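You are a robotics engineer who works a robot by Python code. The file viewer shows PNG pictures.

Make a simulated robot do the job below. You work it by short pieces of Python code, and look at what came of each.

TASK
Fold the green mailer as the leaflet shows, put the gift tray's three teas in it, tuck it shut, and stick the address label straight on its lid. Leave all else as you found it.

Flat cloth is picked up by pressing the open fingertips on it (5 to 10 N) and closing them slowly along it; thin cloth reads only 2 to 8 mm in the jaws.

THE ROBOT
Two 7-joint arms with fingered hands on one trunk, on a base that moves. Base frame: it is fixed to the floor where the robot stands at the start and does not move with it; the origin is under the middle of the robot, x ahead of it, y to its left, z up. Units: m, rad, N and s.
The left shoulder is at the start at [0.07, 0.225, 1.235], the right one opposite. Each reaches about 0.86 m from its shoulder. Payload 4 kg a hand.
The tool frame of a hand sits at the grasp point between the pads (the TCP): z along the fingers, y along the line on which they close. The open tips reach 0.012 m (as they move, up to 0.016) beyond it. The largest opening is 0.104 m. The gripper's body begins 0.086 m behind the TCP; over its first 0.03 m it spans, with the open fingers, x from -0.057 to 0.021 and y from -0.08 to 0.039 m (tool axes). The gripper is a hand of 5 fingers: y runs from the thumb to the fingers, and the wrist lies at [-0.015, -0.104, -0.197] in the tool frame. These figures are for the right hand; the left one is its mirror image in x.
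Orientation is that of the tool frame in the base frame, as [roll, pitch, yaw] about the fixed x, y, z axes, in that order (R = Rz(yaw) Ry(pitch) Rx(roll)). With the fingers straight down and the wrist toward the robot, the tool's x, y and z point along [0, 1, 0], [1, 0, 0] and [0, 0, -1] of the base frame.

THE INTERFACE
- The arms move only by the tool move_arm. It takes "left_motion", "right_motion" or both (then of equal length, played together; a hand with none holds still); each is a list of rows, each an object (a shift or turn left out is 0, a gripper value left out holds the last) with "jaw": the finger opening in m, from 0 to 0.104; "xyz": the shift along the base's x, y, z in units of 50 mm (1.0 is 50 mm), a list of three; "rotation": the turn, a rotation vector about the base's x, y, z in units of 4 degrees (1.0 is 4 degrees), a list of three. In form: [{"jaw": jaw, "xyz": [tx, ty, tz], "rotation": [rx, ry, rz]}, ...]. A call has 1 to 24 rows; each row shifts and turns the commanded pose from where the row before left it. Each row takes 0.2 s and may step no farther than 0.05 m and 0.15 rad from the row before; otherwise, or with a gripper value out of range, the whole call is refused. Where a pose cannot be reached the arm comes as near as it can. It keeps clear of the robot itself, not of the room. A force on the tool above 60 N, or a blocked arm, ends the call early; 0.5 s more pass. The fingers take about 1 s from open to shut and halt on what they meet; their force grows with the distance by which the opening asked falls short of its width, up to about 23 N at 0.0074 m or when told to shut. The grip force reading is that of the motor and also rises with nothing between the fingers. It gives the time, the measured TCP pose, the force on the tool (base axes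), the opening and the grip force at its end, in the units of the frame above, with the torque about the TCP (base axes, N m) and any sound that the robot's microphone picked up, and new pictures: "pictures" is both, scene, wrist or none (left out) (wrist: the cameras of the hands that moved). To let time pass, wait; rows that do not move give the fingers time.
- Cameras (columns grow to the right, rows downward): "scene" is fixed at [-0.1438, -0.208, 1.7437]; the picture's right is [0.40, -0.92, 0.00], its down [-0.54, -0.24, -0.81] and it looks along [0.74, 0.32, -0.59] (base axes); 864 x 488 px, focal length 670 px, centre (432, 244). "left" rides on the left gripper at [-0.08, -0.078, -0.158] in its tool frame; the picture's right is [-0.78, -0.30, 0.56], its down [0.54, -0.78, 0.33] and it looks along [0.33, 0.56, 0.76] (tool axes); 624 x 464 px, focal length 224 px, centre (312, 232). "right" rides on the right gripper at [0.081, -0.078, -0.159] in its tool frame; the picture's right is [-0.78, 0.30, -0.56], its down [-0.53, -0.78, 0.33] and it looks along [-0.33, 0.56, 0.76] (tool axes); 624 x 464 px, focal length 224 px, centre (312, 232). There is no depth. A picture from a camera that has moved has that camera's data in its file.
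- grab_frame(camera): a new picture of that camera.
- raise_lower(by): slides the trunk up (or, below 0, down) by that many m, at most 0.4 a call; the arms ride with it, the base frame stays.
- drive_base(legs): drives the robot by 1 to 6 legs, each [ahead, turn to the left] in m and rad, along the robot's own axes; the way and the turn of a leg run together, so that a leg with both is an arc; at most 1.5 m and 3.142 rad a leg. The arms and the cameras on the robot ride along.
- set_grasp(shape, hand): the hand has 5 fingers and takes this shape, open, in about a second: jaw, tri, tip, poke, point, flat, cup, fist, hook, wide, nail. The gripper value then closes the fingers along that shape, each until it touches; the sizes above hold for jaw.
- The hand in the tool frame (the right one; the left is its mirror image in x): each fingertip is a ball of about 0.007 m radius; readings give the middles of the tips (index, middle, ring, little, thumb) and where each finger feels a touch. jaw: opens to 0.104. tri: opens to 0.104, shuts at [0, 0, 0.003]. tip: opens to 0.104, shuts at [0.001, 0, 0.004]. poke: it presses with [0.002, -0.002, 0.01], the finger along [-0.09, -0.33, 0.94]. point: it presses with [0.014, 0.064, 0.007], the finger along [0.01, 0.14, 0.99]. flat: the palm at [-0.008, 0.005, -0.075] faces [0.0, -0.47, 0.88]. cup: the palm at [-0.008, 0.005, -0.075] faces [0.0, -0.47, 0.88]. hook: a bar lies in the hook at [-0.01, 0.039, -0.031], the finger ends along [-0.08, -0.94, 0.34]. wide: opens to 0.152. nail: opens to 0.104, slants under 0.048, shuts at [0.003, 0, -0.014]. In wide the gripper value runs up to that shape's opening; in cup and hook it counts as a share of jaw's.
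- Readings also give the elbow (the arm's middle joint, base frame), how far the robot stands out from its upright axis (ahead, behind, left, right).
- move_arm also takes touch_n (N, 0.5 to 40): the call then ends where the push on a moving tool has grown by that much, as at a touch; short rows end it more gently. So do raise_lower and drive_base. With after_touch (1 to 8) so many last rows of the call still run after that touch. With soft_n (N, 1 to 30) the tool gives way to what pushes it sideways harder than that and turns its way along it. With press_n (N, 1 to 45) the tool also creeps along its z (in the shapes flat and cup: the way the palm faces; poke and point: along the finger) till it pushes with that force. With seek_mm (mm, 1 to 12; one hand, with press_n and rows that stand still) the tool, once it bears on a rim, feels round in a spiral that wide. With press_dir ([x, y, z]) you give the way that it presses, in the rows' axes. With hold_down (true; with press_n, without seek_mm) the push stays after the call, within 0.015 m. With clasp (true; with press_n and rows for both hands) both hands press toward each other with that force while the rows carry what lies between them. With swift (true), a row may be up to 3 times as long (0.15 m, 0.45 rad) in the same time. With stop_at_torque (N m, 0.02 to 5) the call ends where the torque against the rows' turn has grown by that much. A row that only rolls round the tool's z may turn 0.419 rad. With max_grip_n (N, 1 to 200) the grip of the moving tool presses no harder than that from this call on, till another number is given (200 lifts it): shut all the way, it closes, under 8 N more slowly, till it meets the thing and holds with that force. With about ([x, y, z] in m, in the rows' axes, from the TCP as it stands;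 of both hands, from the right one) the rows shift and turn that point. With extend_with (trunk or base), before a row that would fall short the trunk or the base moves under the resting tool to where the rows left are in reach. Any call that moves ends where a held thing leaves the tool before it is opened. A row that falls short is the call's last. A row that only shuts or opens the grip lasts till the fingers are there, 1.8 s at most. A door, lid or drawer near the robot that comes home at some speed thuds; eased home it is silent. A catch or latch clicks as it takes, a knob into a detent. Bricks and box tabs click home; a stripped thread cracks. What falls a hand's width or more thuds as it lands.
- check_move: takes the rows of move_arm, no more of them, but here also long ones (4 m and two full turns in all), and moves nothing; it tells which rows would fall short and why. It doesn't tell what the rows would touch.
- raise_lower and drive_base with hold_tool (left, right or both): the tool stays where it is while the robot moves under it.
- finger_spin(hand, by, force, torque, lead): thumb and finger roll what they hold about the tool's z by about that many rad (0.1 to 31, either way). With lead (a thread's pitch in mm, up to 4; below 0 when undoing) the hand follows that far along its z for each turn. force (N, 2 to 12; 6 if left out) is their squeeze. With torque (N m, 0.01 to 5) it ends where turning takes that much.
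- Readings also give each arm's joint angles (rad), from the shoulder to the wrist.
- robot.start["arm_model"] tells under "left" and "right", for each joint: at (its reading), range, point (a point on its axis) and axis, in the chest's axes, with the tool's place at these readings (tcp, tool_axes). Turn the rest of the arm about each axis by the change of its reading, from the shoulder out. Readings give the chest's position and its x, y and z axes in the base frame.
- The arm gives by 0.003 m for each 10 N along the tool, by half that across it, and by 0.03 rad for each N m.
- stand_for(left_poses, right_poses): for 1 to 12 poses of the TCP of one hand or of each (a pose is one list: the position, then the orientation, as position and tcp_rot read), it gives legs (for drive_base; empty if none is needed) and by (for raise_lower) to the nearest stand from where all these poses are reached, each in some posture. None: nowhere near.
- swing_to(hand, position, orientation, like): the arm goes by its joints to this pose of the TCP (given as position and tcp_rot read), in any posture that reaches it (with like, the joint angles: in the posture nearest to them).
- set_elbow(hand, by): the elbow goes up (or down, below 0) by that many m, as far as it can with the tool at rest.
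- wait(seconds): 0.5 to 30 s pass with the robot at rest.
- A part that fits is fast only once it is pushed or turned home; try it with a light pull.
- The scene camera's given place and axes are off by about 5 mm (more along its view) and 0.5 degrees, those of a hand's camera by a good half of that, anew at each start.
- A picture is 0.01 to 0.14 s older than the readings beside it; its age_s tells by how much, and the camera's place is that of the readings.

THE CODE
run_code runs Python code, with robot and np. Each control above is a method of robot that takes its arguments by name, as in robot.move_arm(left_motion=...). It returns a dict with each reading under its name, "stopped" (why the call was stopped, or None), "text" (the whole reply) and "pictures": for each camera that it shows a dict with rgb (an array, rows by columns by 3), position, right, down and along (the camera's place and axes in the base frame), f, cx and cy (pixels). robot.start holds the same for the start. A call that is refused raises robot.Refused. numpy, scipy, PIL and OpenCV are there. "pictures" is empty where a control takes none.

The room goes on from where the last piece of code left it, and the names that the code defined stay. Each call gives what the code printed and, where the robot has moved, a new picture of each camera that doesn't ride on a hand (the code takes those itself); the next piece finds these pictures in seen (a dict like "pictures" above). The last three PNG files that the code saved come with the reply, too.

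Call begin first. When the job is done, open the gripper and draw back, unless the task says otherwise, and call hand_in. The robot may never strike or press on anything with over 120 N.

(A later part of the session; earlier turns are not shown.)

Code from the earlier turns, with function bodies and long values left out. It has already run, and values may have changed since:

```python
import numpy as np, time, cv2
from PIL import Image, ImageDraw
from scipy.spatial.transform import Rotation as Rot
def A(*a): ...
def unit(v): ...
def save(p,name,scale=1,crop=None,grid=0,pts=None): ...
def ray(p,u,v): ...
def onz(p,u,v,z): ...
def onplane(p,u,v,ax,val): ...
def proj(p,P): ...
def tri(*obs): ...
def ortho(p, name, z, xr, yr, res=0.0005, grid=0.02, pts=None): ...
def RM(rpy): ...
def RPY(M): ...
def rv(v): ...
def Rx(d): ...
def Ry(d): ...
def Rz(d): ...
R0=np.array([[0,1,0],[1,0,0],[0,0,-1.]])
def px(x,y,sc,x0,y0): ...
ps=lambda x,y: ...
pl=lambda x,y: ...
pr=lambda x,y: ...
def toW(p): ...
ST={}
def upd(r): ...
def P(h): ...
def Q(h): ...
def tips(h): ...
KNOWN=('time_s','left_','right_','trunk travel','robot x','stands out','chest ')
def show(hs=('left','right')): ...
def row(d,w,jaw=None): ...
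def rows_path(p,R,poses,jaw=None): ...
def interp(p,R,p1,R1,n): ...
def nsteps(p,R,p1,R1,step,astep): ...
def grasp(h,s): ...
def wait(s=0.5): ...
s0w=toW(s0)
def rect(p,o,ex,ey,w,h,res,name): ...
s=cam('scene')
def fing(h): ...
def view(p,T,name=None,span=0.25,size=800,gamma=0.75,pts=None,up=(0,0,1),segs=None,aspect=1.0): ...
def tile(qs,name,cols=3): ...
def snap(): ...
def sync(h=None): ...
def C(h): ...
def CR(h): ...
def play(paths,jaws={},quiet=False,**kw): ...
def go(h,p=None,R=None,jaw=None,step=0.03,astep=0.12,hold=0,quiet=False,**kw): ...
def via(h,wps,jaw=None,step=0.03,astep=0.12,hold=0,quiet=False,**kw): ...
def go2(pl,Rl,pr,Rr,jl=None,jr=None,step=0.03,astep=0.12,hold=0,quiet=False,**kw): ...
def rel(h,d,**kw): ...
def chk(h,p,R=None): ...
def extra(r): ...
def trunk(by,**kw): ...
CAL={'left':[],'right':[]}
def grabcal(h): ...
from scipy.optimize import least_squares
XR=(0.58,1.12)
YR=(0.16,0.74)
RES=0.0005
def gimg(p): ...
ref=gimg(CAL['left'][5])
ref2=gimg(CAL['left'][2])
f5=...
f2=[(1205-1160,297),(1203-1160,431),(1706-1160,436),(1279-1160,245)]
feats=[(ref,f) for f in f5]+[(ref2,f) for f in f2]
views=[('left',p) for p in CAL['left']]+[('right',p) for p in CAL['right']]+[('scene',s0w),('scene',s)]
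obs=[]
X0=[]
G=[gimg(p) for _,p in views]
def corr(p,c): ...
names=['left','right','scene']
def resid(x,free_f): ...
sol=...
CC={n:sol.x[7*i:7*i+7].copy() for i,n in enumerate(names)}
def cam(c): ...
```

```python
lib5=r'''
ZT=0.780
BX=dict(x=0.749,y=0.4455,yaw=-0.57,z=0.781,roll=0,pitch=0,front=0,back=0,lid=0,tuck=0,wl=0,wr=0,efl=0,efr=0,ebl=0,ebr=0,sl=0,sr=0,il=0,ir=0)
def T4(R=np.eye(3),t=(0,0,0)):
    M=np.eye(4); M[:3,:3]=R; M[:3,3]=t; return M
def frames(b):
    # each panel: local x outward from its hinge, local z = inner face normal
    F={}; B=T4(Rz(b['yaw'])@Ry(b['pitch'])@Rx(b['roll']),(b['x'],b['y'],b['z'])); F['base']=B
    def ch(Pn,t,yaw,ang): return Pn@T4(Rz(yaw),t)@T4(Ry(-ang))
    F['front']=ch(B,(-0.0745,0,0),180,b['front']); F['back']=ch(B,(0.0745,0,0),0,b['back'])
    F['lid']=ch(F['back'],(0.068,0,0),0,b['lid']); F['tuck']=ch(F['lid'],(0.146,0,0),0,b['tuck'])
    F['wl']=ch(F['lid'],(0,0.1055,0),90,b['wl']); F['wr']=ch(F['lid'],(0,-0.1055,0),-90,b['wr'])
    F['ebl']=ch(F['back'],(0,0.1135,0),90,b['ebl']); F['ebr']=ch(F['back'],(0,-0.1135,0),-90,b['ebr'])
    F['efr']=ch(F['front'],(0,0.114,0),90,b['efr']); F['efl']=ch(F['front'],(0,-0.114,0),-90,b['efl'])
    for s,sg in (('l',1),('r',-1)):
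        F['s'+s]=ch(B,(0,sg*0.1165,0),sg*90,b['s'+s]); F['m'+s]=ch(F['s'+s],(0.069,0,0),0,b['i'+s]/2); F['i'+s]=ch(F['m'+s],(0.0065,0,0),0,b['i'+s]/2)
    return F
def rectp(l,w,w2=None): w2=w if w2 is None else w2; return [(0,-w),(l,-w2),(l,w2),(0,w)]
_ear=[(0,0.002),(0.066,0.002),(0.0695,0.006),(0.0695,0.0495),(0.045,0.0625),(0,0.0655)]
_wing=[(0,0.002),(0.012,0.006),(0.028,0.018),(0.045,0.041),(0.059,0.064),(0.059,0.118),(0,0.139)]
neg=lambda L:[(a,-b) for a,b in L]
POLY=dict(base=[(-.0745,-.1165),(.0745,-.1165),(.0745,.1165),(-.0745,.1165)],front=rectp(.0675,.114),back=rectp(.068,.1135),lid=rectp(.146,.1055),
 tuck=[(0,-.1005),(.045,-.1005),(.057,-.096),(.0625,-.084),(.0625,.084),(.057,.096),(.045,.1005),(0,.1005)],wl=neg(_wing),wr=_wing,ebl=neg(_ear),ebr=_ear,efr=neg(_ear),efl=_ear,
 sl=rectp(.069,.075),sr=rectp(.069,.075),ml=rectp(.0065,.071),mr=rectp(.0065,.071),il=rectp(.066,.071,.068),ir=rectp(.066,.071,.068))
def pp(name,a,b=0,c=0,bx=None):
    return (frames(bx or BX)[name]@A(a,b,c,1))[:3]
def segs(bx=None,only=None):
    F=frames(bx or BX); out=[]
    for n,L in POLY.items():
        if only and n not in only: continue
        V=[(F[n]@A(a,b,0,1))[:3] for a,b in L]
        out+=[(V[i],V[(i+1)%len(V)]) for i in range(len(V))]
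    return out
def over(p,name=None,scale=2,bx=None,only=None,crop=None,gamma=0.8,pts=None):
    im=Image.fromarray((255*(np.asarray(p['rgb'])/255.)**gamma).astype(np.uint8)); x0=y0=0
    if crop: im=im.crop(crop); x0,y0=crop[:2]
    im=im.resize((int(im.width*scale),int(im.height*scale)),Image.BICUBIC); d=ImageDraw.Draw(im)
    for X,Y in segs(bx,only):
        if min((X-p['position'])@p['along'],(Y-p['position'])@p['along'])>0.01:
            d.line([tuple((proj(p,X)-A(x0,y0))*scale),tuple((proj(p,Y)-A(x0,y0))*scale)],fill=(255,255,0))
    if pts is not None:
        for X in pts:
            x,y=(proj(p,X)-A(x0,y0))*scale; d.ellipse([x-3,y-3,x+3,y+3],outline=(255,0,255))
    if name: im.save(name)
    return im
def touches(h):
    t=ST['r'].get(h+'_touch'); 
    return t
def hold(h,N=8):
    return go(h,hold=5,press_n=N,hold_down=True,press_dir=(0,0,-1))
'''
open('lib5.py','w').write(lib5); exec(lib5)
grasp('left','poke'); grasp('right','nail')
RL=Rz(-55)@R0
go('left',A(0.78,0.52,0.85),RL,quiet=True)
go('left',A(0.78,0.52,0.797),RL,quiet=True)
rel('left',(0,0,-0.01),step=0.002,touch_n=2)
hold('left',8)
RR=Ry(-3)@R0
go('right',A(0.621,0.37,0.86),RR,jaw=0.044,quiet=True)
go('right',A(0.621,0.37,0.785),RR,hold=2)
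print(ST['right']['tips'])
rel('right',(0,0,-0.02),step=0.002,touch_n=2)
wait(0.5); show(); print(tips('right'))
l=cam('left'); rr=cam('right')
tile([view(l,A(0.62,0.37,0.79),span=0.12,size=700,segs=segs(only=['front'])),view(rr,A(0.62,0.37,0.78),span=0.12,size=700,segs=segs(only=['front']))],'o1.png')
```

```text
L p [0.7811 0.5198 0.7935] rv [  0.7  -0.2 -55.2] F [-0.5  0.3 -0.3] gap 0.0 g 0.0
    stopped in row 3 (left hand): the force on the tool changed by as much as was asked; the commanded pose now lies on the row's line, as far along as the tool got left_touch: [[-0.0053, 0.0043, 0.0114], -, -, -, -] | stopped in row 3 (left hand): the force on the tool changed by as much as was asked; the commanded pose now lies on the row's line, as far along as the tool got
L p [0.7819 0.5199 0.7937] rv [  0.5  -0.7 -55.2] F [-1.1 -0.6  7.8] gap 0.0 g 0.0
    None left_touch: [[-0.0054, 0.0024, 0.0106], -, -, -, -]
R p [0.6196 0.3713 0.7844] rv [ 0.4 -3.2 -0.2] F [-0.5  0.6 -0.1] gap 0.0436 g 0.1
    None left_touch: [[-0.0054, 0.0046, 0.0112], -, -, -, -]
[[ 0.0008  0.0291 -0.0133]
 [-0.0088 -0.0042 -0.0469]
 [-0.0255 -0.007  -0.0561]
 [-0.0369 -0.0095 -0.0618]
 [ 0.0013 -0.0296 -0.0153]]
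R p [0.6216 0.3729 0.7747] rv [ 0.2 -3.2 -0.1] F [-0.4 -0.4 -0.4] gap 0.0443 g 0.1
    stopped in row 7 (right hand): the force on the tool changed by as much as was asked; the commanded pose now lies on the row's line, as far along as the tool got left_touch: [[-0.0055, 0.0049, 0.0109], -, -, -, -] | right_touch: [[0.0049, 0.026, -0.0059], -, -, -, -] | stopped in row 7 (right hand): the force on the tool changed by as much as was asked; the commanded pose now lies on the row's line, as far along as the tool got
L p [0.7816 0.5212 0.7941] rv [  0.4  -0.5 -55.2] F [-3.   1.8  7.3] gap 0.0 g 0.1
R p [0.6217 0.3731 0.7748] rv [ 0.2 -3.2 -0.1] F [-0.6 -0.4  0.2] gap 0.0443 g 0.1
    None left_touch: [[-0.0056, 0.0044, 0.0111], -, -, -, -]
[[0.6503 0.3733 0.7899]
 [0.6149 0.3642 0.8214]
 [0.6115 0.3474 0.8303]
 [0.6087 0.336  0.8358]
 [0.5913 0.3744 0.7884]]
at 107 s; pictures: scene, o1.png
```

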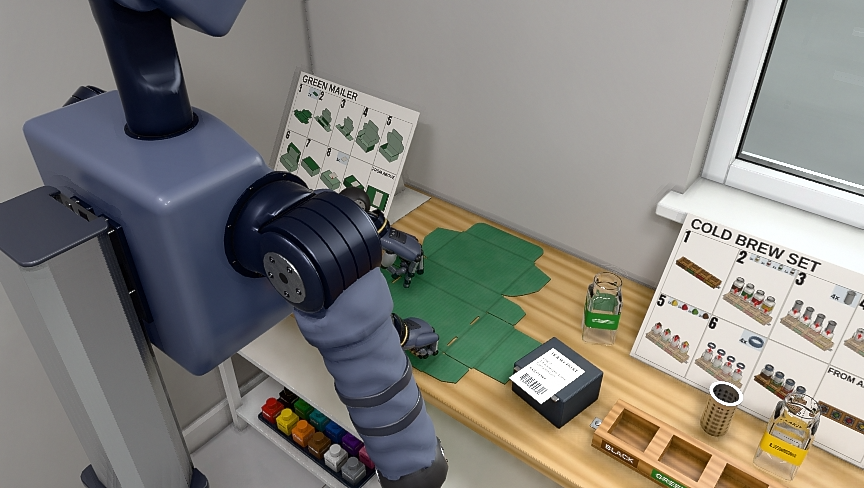

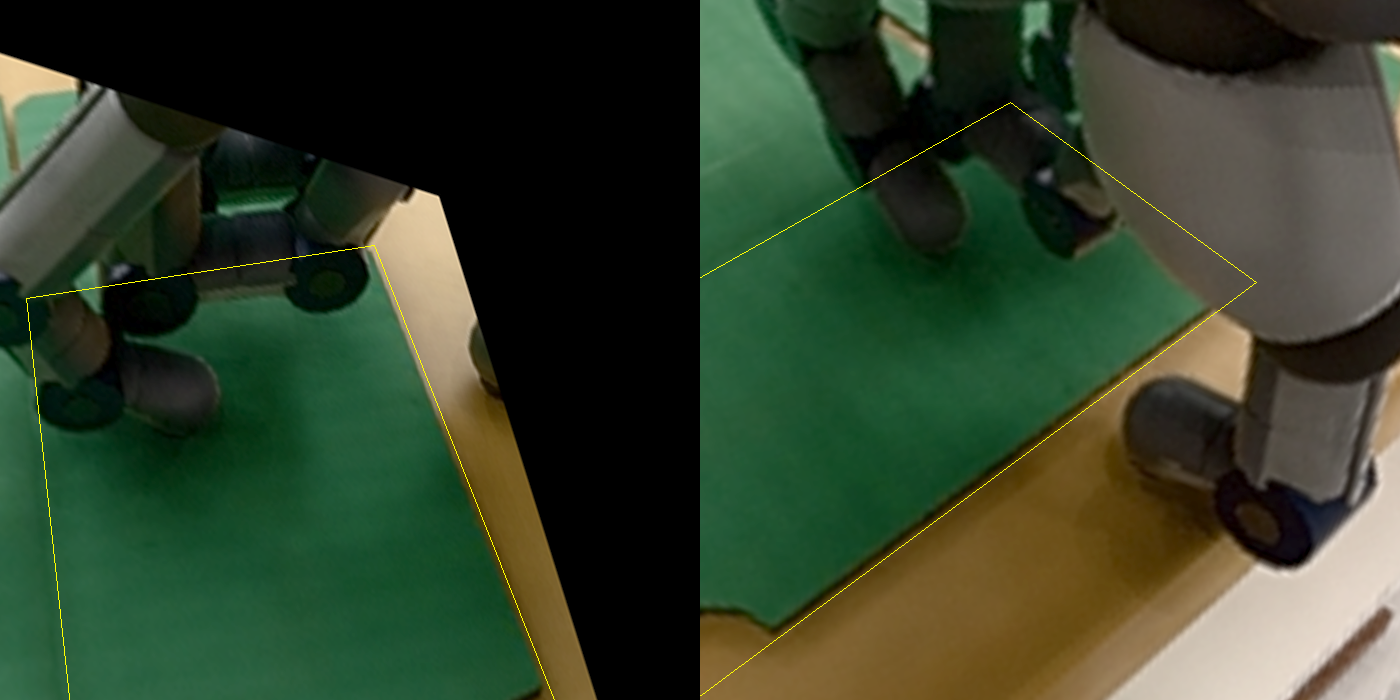

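```python
def tw(h):
    t=ST['r'].get(h+'_touch')
    if t is None: return None
    out={}
    for n,v in zip(['idx','mid','ring','lit','thumb'],t):
        if isinstance(v,(list,tuple,np.ndarray)): out[n]=(np.round(P(h)+Q(h)@np.array(v,float),4).tolist())
    return out
print(ST['r'].get('left_touch'))
RR=Ry(-6)@R0
go('right',A(0.622,0.373,0.779),RR,hold=1,quiet=True)
rel('right',(0,0,-0.008),step=0.001,touch_n=2)
print(tw('right'))
go('right',hold=4,press_n=2,press_dir=(0,0,-1)); print(tw('right'))
for i in range(3):
    rel('right',(0.004,0,0),step=0.002,press_n=2,press_dir=(0,0,-1),hold=2); print(tw('right'),tips('right')[4])
rr=cam('right'); l=cam('left')
tile([view(l,A(0.63,0.37,0.79),span=0.12,size=700,segs=segs(only=['front'])),view(rr,A(0.62,0.37,0.78),span=0.12,size=700,segs=segs(only=['front']))],'o1.png')
```

```text
[[-0.0056, 0.0044, 0.0111], None, None, None, None]
R p [0.6216 0.3709 0.7762] rv [-0.  -5.8 -0. ] F [0.  0.3 0.7] gap 0.0443 g 0.1
    stopped in row 5 (right hand): the force on the tool changed by as much as was asked; the commanded pose now lies on the row's line, as far along as the tool got left_touch: [[-0.0034, 0.0075, 0.0101], -, -, -, -] | right_touch: [-, -, -, -, [-0.0029, -0.0329, -0.0064]] | stopped in row 5 (right hand): the force on the tool changed by as much as was asked; the commanded pose now lies on the row's line, as far along as the tool got
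{'thumb': [0.5883, 0.368, 0.7793]}
R p [0.6213 0.3706 0.7761] rv [-0.  -5.6 -0.2] F [ 1.5 -0.   0.9] gap 0.0443 g 0.1
    None left_touch: [[-0.0038, 0.0069, 0.0108], -, -, -, -] | right_touch: [-, -, -, -, [-0.0033, -0.0331, -0.0071]]
{'thumb': [0.5877, 0.3674, 0.7799]}
R p [0.6247 0.371  0.7763] rv [-0.  -5.6 -0.2] F [0.2 0.4 0.5] gap 0.0441 g 0.1
    None left_touch: [[-0.0046, 0.0057, 0.0106], -, -, -, -] | right_touch: [-, -, -, -, [-0.0034, -0.033, -0.006]]
{'thumb': [0.5913, 0.3677, 0.779]} [0.5937 0.3724 0.7886]
R p [0.6291 0.3728 0.7765] rv [-0.  -5.8 -0. ] F [-0.2  0.   1.3] gap 0.0443 g 0.0
    None left_touch: [[-0.0053, 0.0064, 0.0114], -, -, -, -] | right_touch: [-, -, -, -, [-0.003, -0.0335, -0.0066]]
{'thumb': [0.5951, 0.3698, 0.7797]} [0.5981 0.3741 0.7888]
R p [0.6334 0.3705 0.7772] rv [ 0.1 -5.8 -0. ] F [-1.5  0.7  2. ] gap 0.045 g 0.0
    None left_touch: [[-0.0048, 0.0069, 0.0108], -, -, -, -] | right_touch: [-, -, -, -, [-0.0017, -0.0287, -0.0062]]
{'thumb': [0.6042, 0.3688, 0.7805]} [0.601  0.3716 0.789 ]
at 115 s; pictures: scene, o1.png
```

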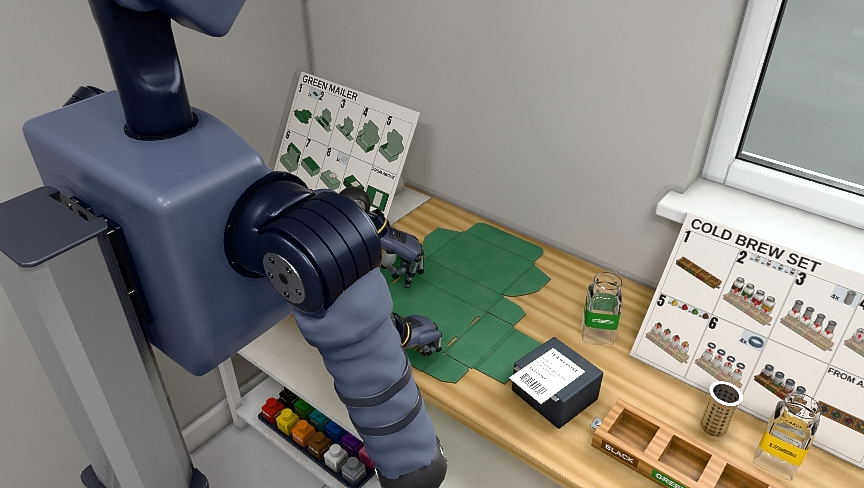

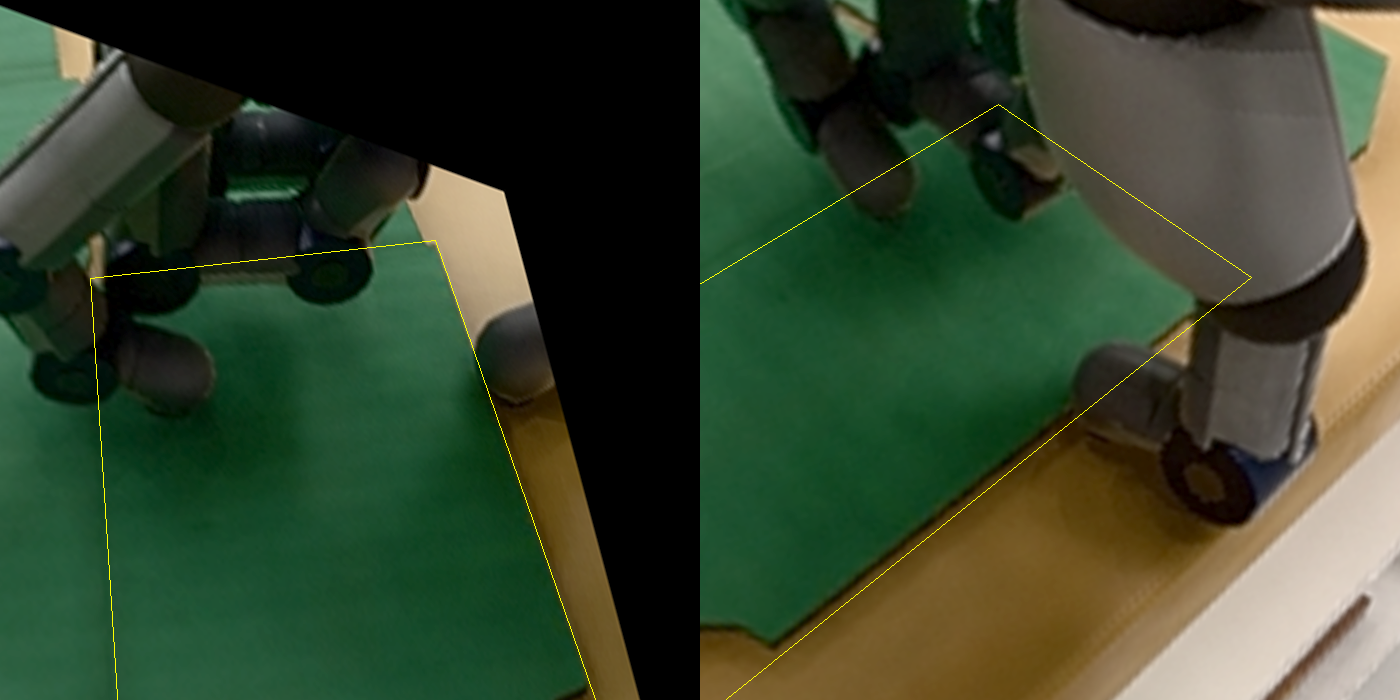

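```python
def extra(r):
    out=[]
    for l in r['text'].split('\n'):
        if 'joints allow' in l or '_touch' in l or l.startswith('stopped'): continue
        if not l.startswith(KNOWN): out.append(l)
    return ' | '.join(out)
def show(hs=('left','right')):
    if isinstance(hs,str): hs=(hs,)
    for h in hs:
        s=ST[h]; print(h[0].upper(),'p',s['p'],'rv',np.round(np.degrees(Rot.from_matrix(s['R']@R0.T).as_rotvec()),1),'F',np.round(s['F'],1),'gap',s['gap'],'g',s['g'],tw(h) or '')
    e=extra(ST['r']); st=ST['r'].get('stopped')
    if e or st: print('   ',(st or '').split('; the commanded')[0],e)
rel('right',(0.003,0,-0.0005),step=0.001,hold=3)
rr1=cam('right')
rel('right',(0.001,0,0.006),step=0.001,hold=3)
rr=cam('right'); l=cam('left')
tile([view(l,A(0.63,0.37,0.79),span=0.12,size=600,segs=segs(only=['front'])),view(rr1,A(0.62,0.37,0.78),span=0.1,size=600,segs=segs(only=['front'])),view(rr,A(0.62,0.37,0.78),span=0.1,size=600,segs=segs(only=['front']))],'o1.png')
```

```text
R p [0.6351 0.3708 0.7764] rv [-0.  -5.6 -0. ] F [-3.5  0.   3.9] gap 0.0444 g 0.0 {'thumb': [0.6066, 0.3677, 0.7813]}
R p [0.6373 0.3703 0.7809] rv [-0.  -5.8 -0. ] F [-0.4 -0.5 -0.4] gap 0.0444 g 0.0
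at 118 s; pictures: scene, o1.png
```

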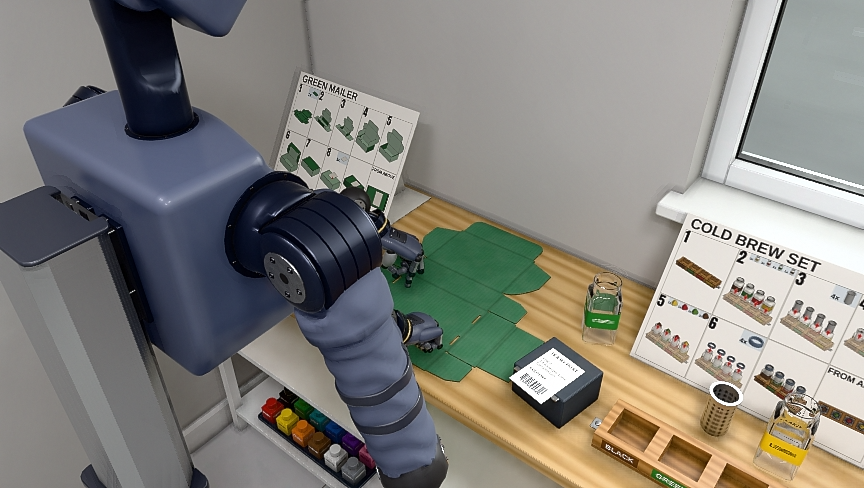

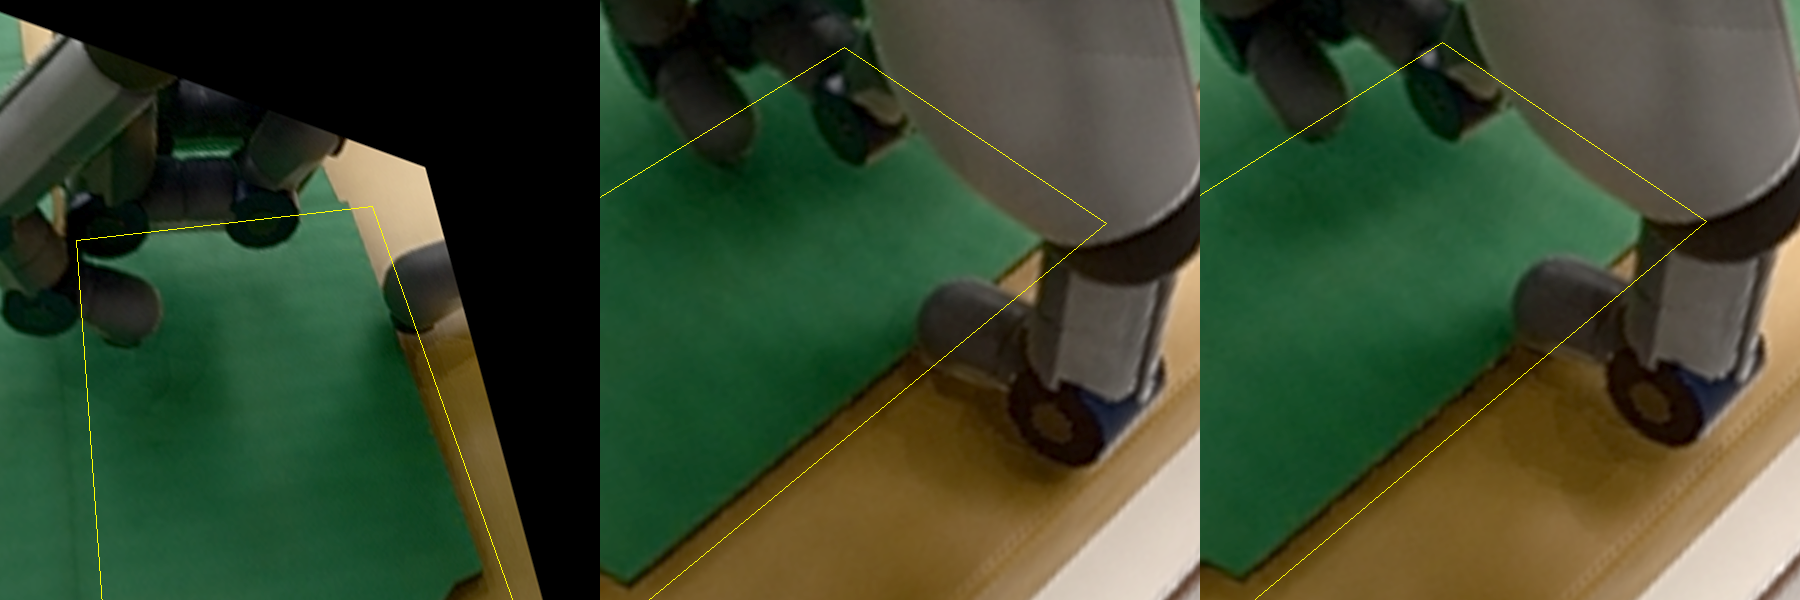

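```python
lib6=r'''
from scipy.optimize import least_squares
def masks(p):
    im=np.asarray(p['rgb']).astype(np.float32); r,g,b=im[...,0],im[...,1],im[...,2]; s=r+g+b+1
    gr=((g-r)/s>0.10)&((g-b)/s>0.05)&(g>30)
    tb=((r-g)/s>0.03)&((g-b)/s>0.06)&(r>70)
    wall=(abs(r-g)/s<0.03)&(abs(g-b)/s<0.04)&(s>400)
    known=(gr|tb|wall).astype(np.uint8)
    known=cv2.morphologyEx(known,cv2.MORPH_CLOSE,np.ones((3,3),np.uint8)); known=cv2.morphologyEx(known,cv2.MORPH_OPEN,np.ones((4,4),np.uint8))
    soft=np.clip(((g-r)/s+0.02)/0.14,0,1); soft=np.where(cv2.dilate(gr.astype(np.uint8),np.ones((3,3),np.uint8))>0,soft,0)
    return soft.astype(np.float32),known.astype(np.float32)
def render(p,bx,ss=3):
    H,Wd=np.asarray(p['rgb']).shape[:2]; m=np.zeros((H*ss,Wd*ss),np.uint8); F=frames(bx)
    for n,L in POLY.items():
        V=np.array([(F[n]@A(a,b,0,1))[:3] for a,b in L])-p['position']; z=V@p['along']
        out=[]
        for i in range(len(V)):
            j=(i+1)%len(V)
            if z[i]>0.02: out.append(V[i])
            if (z[i]>0.02)!=(z[j]>0.02): out.append(V[i]+(V[j]-V[i])*(0.02-z[i])/(z[j]-z[i]))
        if len(out)<3: continue
        V=np.array(out); z=V@p['along']
        uv=np.c_[p['cx']+p['f']*(V@p['right'])/z,p['cy']+p['f']*(V@p['down'])/z]*ss-.5
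        cv2.fillPoly(m,[np.round(uv*16).astype(np.int32)],255,cv2.LINE_8,4)
    return cv2.resize(m,(Wd,H),interpolation=cv2.INTER_AREA).astype(np.float32)/255
def fit(ps,keys,bx=None,sig=(5,2,1),commit=True,it=5,prior=0.0):
    b=dict(bx or BX); M=[masks(p) for p in ps]
    h=np.array([0.0007 if k in 'xyz' else (0.3 if k in('yaw','roll','pitch') else 1.0) for k in keys])
    for sg in sig:
        near=[cv2.dilate(render(p,b,1),np.ones((int(6*sg+7),)*2,np.uint8))>0 for p in ps]
        def res(bb): return np.concatenate([cv2.GaussianBlur((render(p,bb)-m)*k*nr,(0,0),sg)[::2,::2].ravel() for p,(m,k),nr in zip(ps,M,near)])
        r=res(b)
        for _ in range(it):
            J=np.stack([(res({**b,k:b[k]+d})-res({**b,k:b[k]-d}))/2 for k,d in zip(keys,h)],1)
            H_=J.T@J; st=-np.linalg.solve(H_+np.eye(len(keys))*(0.003+1e-3*np.diag(H_)),J.T@r); st=np.clip(st,-12,12)
            ok=False
            for al in (1.5,1,.4):
                b2={**b,**{k:b[k]+al*s*d for k,s,d in zip(keys,st,h)}}; r2=res(b2)
                if r2@r2<r@r: b,r=b2,r2; ok=True; break
            if not ok or abs(st).max()<0.15: break
    print('fit',{k:round(float(b[k]),4 if k in 'xyz' else 1) for k in keys},'cost',round(float(r@r),1),'info',np.round(np.diag(H_),2))
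    if commit: BX.update(b)
    return b
'''
open('lib6.py','w').write(lib6); exec(lib6)
t=time.time(); fit([l,rr],['x','y','yaw','front']); print(time.time()-t)
tile([over(l,scale=1.4),over(rr,scale=1.4)],'o1.png')
```

```text
fit {'x': 0.7522, 'y': 0.4449, 'yaw': 0.7, 'front': 1.0} cost 282.2 info [75.18  4.13 43.18 29.17]
2.7099597454071045
at 118 s; pictures: o1.png
```

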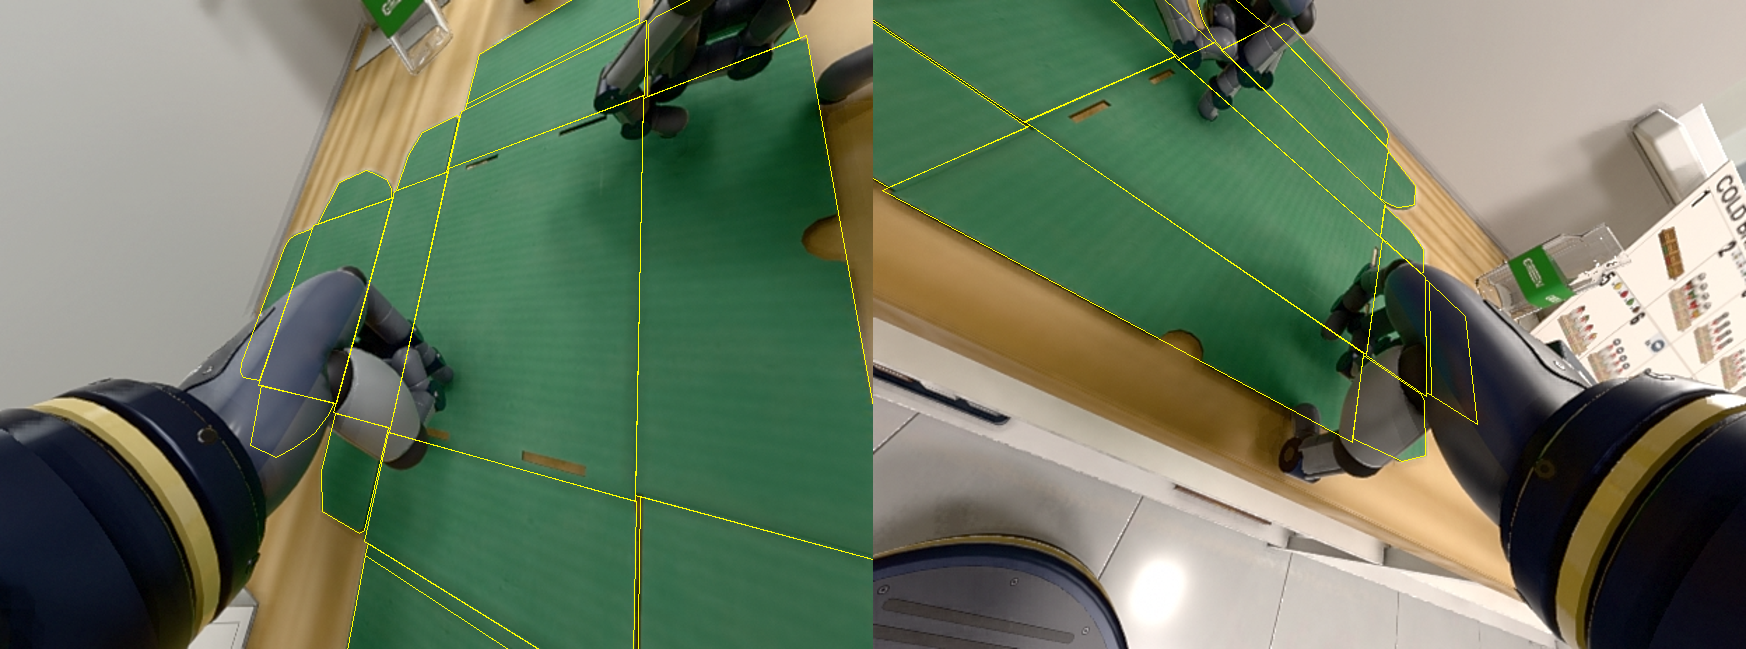

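```python
rel('right',(-0.012,0,0.01),quiet=True)
sync('left'); rel('left',(0,0,0.05),quiet=True)
grasp('left','jaw')
RL=Rz(-85)@Ry(-1)@R0
print(chk('left',A(0.785,0.475,0.80),RL))
go('left',A(0.785,0.475,0.83),RL,jaw=0.1,quiet=True)
go('left',A(0.785,0.475,0.799),RL,quiet=True)
rel('left',(0,0,-0.012),step=0.002,touch_n=3)
hold('left',18)
RR=Ry(-5)@R0
go('right',A(0.628,0.42,0.785),RR,quiet=True)
rel('right',(0,0,-0.012),step=0.002,touch_n=1.5)
l=cam('left'); rr=cam('right'); fit([l,rr],['x','y','yaw'],sig=(2,1))
print(pp('front',0.0675,0.025))
tile([over(l,scale=1.4),over(rr,scale=1.4)],'o1.png')
```

```text
!! off by [-0.0022  0.0016 -0.0072] 0.5697021480021807
every row is in reach
  !! off by [-0.001   0.0005 -0.0064] 0.48891412741133605
  !! off by [-0.0019  0.0014 -0.0047] 0.47560566848103164
L p [0.7832 0.4767 0.7946] rv [ -1.3  -0.5 -85.1] F [0.  1.1 1.5] gap 0.0963 g 0.0 {'mid': [0.799, 0.4167, 0.784]}
    stopped in row 3 (left hand): the force on the tool changed by as much as was asked 
L p [0.7849 0.4742 0.7922] rv [ -1.3  -1.4 -85.1] F [-2.8  4.2 17.7] gap 0.0964 g 0.1 {'mid': [0.8, 0.417, 0.7833], 'thumb': [0.7795, 0.533, 0.7819]}
R p [0.627  0.421  0.7754] rv [-0.1 -5.1 -0.2] F [-0.9 -0.8  0.4] gap 0.0444 g 0.1 {'thumb': [0.594, 0.4188, 0.7793]}
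    stopped in row 6 (right hand): the force on the tool changed by as much as was asked 
fit {'x': 0.7528, 'y': 0.4443, 'yaw': 0.3} cost 629.6 info [80.28 13.21 75.61]
[0.611  0.4186 0.7821]
at 129 s; pictures: scene, o1.png
```

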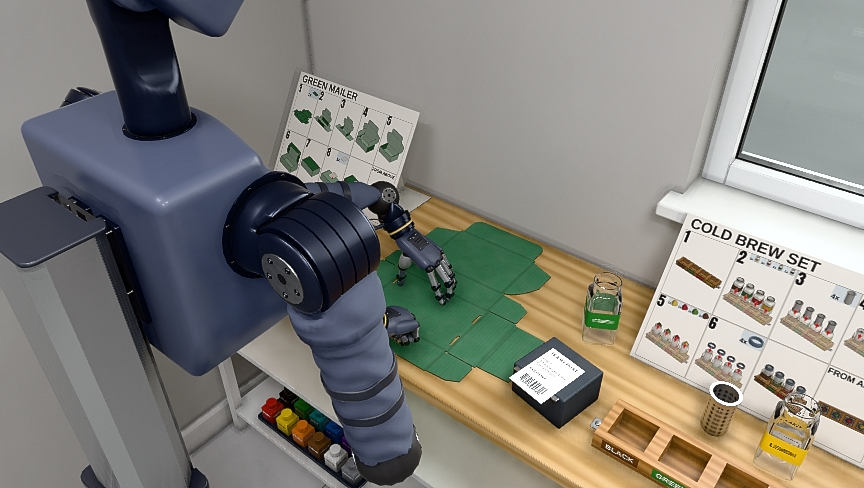

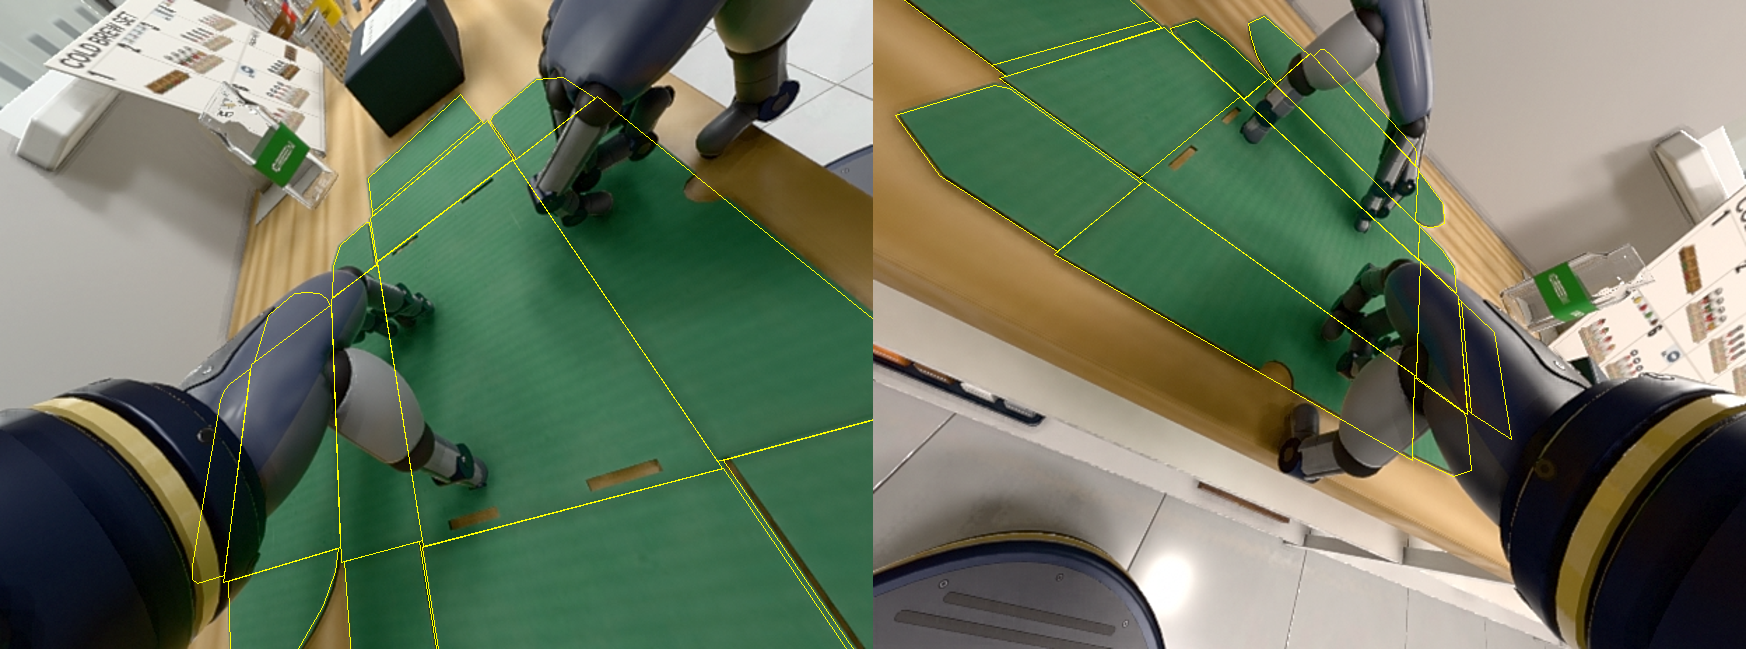

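```python
rel('right',(0.010,0,-0.0003),step=0.002,hold=2)
go('right',hold=6,press_n=4,press_dir=(1,0,0))
l1=cam('left')
rel('right',(0,0,0.008),step=0.001,hold=1,press_n=4,press_dir=(1,0,0))
l=cam('left'); rr=cam('right'); fit([l,rr],['x','y','yaw','front'],sig=(3,1))
tile([view(l1,A(0.62,0.42,0.79),span=0.09,size=600,segs=segs(only=['front'])),view(l,A(0.62,0.42,0.79),span=0.09,size=600,segs=segs(only=['front'])),view(rr,A(0.62,0.42,0.78),span=0.1,size=600,segs=segs(only=['front']))],'o1.png')
```

```text
R p [0.637  0.4221 0.776 ] rv [-0.1 -5.1 -0.2] F [-3.3 -1.3  0.6] gap 0.0438 g 0.1 {'thumb': [0.6097, 0.4206, 0.7822]}
R p [0.635  0.4213 0.7758] rv [-0.1 -5.1 -0.2] F [-4.1 -0.2  0.6] gap 0.0437 g 0.1 {'thumb': [0.6081, 0.4205, 0.7811]}
R p [0.6389 0.4207 0.7833] rv [-0.1 -5.2 -0.2] F [-0.1 -0.1 -0.5] gap 0.0442 g 0.1 
fit {'x': 0.7535, 'y': 0.4421, 'yaw': 0.8, 'front': 2.8} cost 474.7 info [67.61 14.33 68.66 22.6 ]
at 135 s; pictures: scene, o1.png
```

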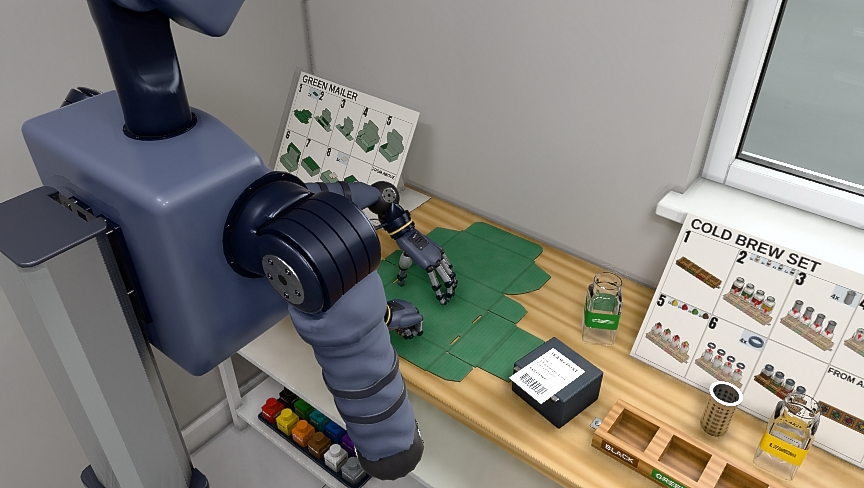

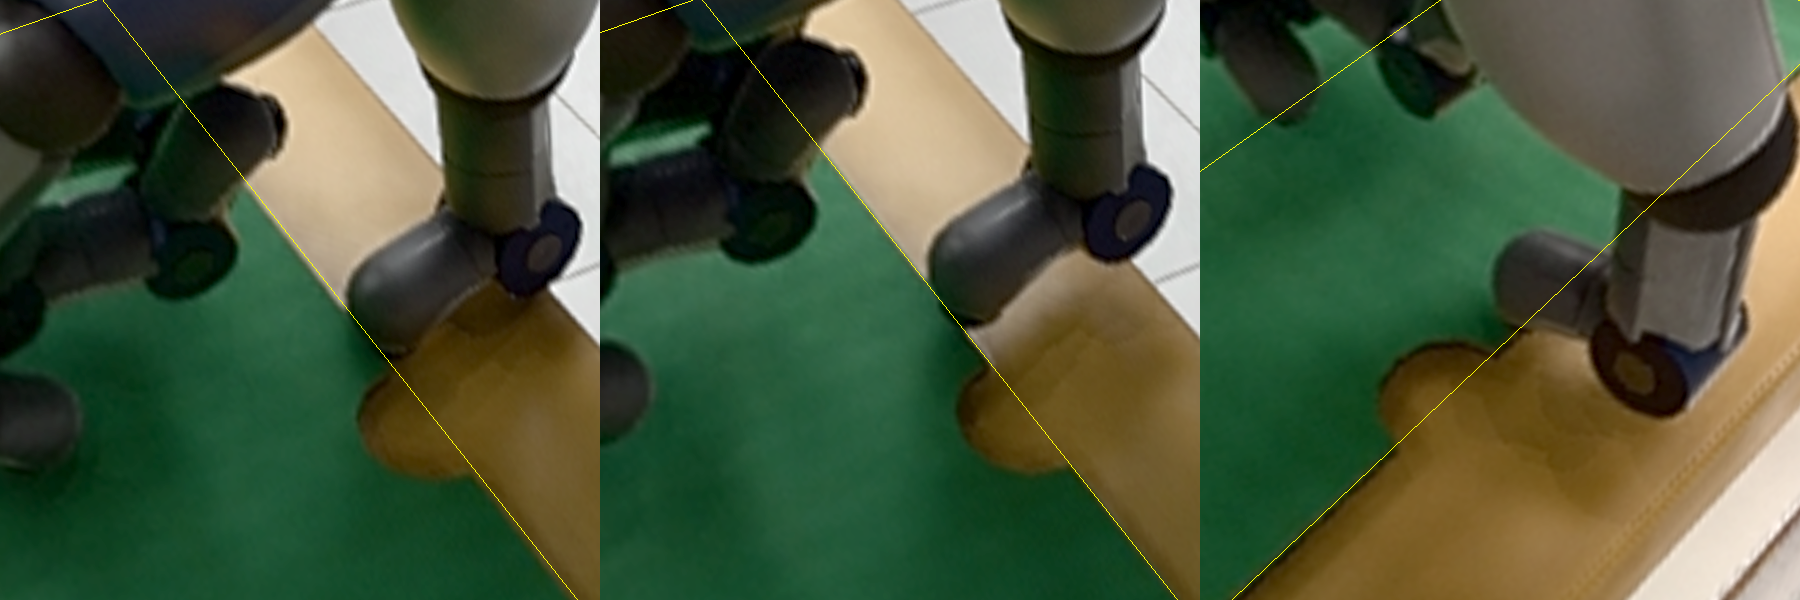

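```python
b1=fit([l1],['front'],sig=(2,1),commit=False); b2=fit([l],['front'],sig=(2,1),commit=False)
d=np.abs(np.asarray(l1['rgb']).astype(int)-np.asarray(l['rgb']).astype(int)).astype(np.uint8)
tile([Image.fromarray(np.clip(d.astype(int)*4,0,255).astype(np.uint8)).resize((1248,928))],'o1.png')
tile([view(rr,pp('efl',0.04,0.05),span=0.12,size=700),view(rr,pp('efl',0.04,0.05),span=0.12,size=700,segs=segs({**BX,'front':0}))],'o2.png')
```

```text
fit {'front': 1.0} cost 359.1 info [7.11]
fit {'front': 2.5} cost 345.6 info [8.3]
at 135 s; pictures: o1.png, o2.png
```

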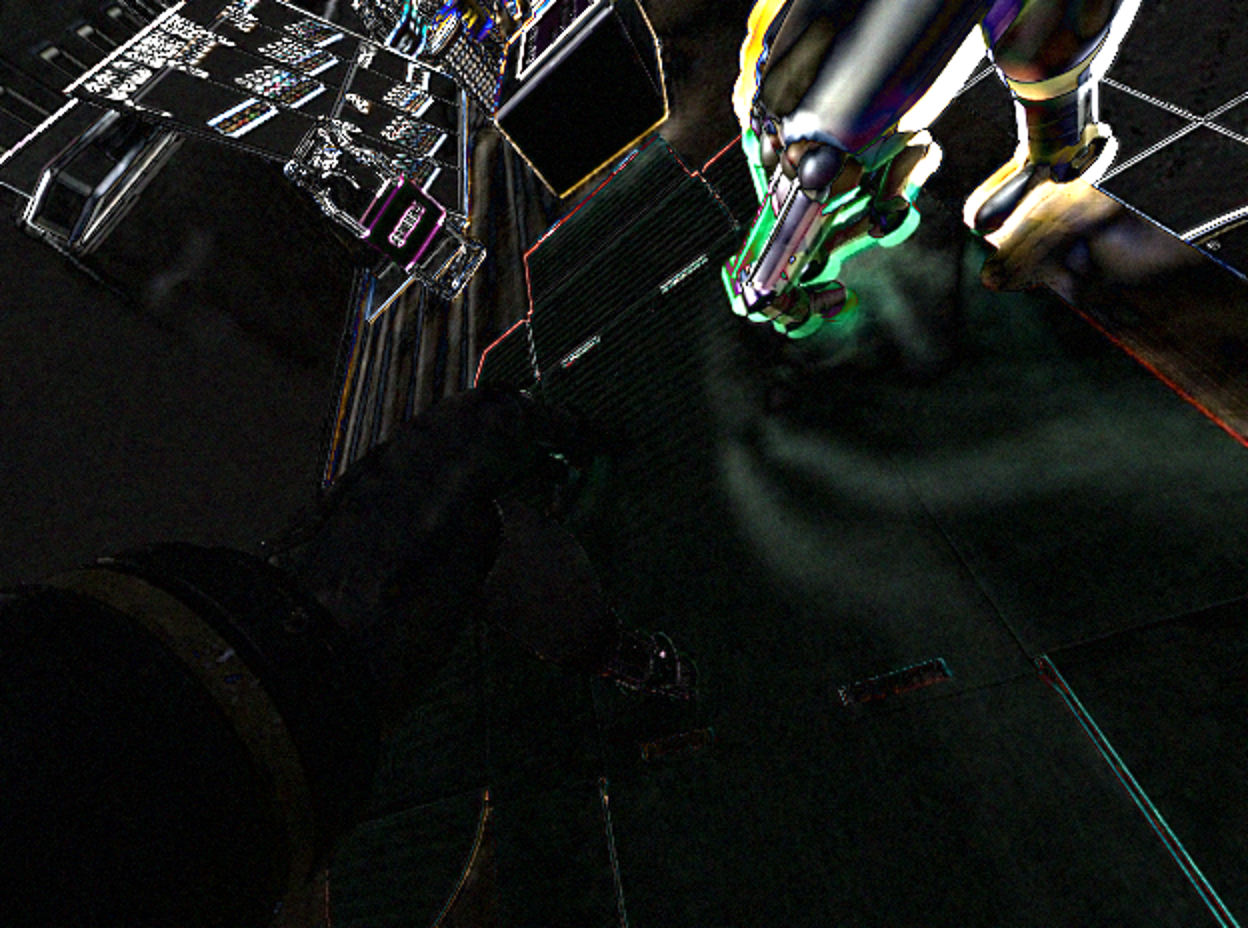

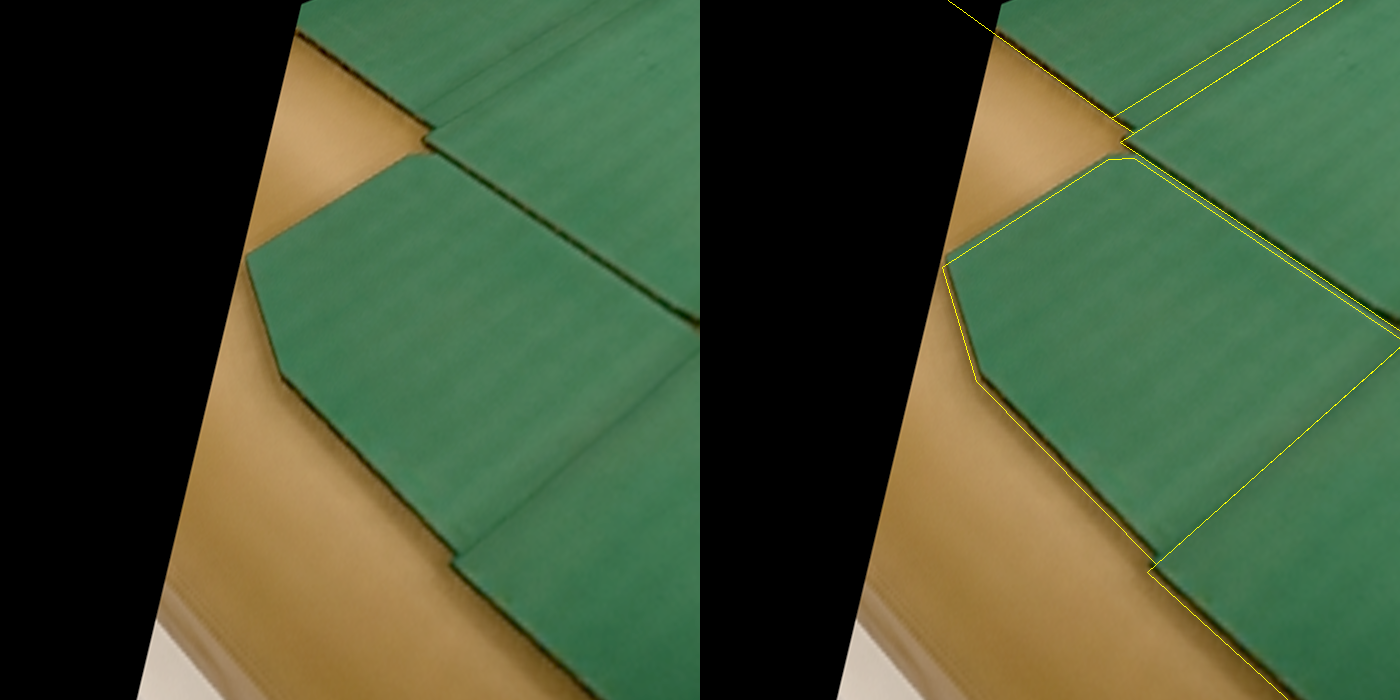

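```python
sync('right')
go('right',A(0.628,0.42,0.783),Ry(-4)@R0,quiet=True,hold=1); sync('right')
rel('right',(0,0,-0.012),step=0.002,touch_n=1.5)
rel('right',(0.010,0,-0.0005),step=0.002,hold=2)
go('right',hold=5,press_n=6,press_dir=(1,0,0))
vs=[]
for i in range(5):
    l=cam('left'); rr=cam('right'); vs.append(view(rr,A(0.612,0.44,0.785),span=0.05,size=450)); 
    rel('right',(0,0,0.002),step=0.001,hold=2,press_n=6,press_dir=(1,0,0))
    if ST['right']['F'][0]>-2: break
rr=cam('right'); vs.append(view(rr,A(0.612,0.44,0.785),span=0.05,size=450)); tile(vs,'o1.png')
```

```text
R p [0.6275 0.4211 0.7752] rv [ 0.1 -3.9 -0.1] F [ 1.1 -0.6  1. ] gap 0.0443 g 0.0 {'thumb': [0.5945, 0.4183, 0.7796]}
    stopped in row 6 (right hand): the force on the tool changed by as much as was asked 
R p [0.6363 0.421  0.7748] rv [ 0.2 -3.9 -0. ] F [-3.2 -1.   3. ] gap 0.0448 g 0.0 {'thumb': [0.6087, 0.4198, 0.7809]}
R p [0.6365 0.4209 0.7747] rv [ 0.  -3.7  0.1] F [-7.4 -3.   4.2] gap 0.0445 g 0.1 {'idx': [0.6619, 0.4253, 0.7823], 'thumb': [0.6095, 0.4197, 0.781]}
R p [0.6361 0.4208 0.7749] rv [-0.1 -3.9  0. ] F [-5.6 -1.1 -0.9] gap 0.0436 g 0.0 {'thumb': [0.6106, 0.4198, 0.7802]}
R p [0.6365 0.4217 0.777 ] rv [-0.  -3.6 -0. ] F [-6.4 -1.7 -0.4] gap 0.0436 g 0.1 {'thumb': [0.6107, 0.4207, 0.7821]}
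R p [0.6375 0.4181 0.7788] rv [-0.  -3.6 -0. ] F [-6.  -1.7 -0.6] gap 0.0436 g 0.0 {'thumb': [0.6131, 0.4164, 0.785]}
R p [0.6371 0.4206 0.7807] rv [-0.  -3.6 -0. ] F [-6.2 -0.8 -2. ] gap 0.0436 g 0.0 {'thumb': [0.6127, 0.4185, 0.7863]}
R p [0.6375 0.4199 0.7827] rv [-0.  -3.6 -0. ] F [-5.2  0.  -1. ] gap 0.0442 g 0.1 {'thumb': [0.6124, 0.4176, 0.7865]}
at 146 s; pictures: scene, o1.png
```

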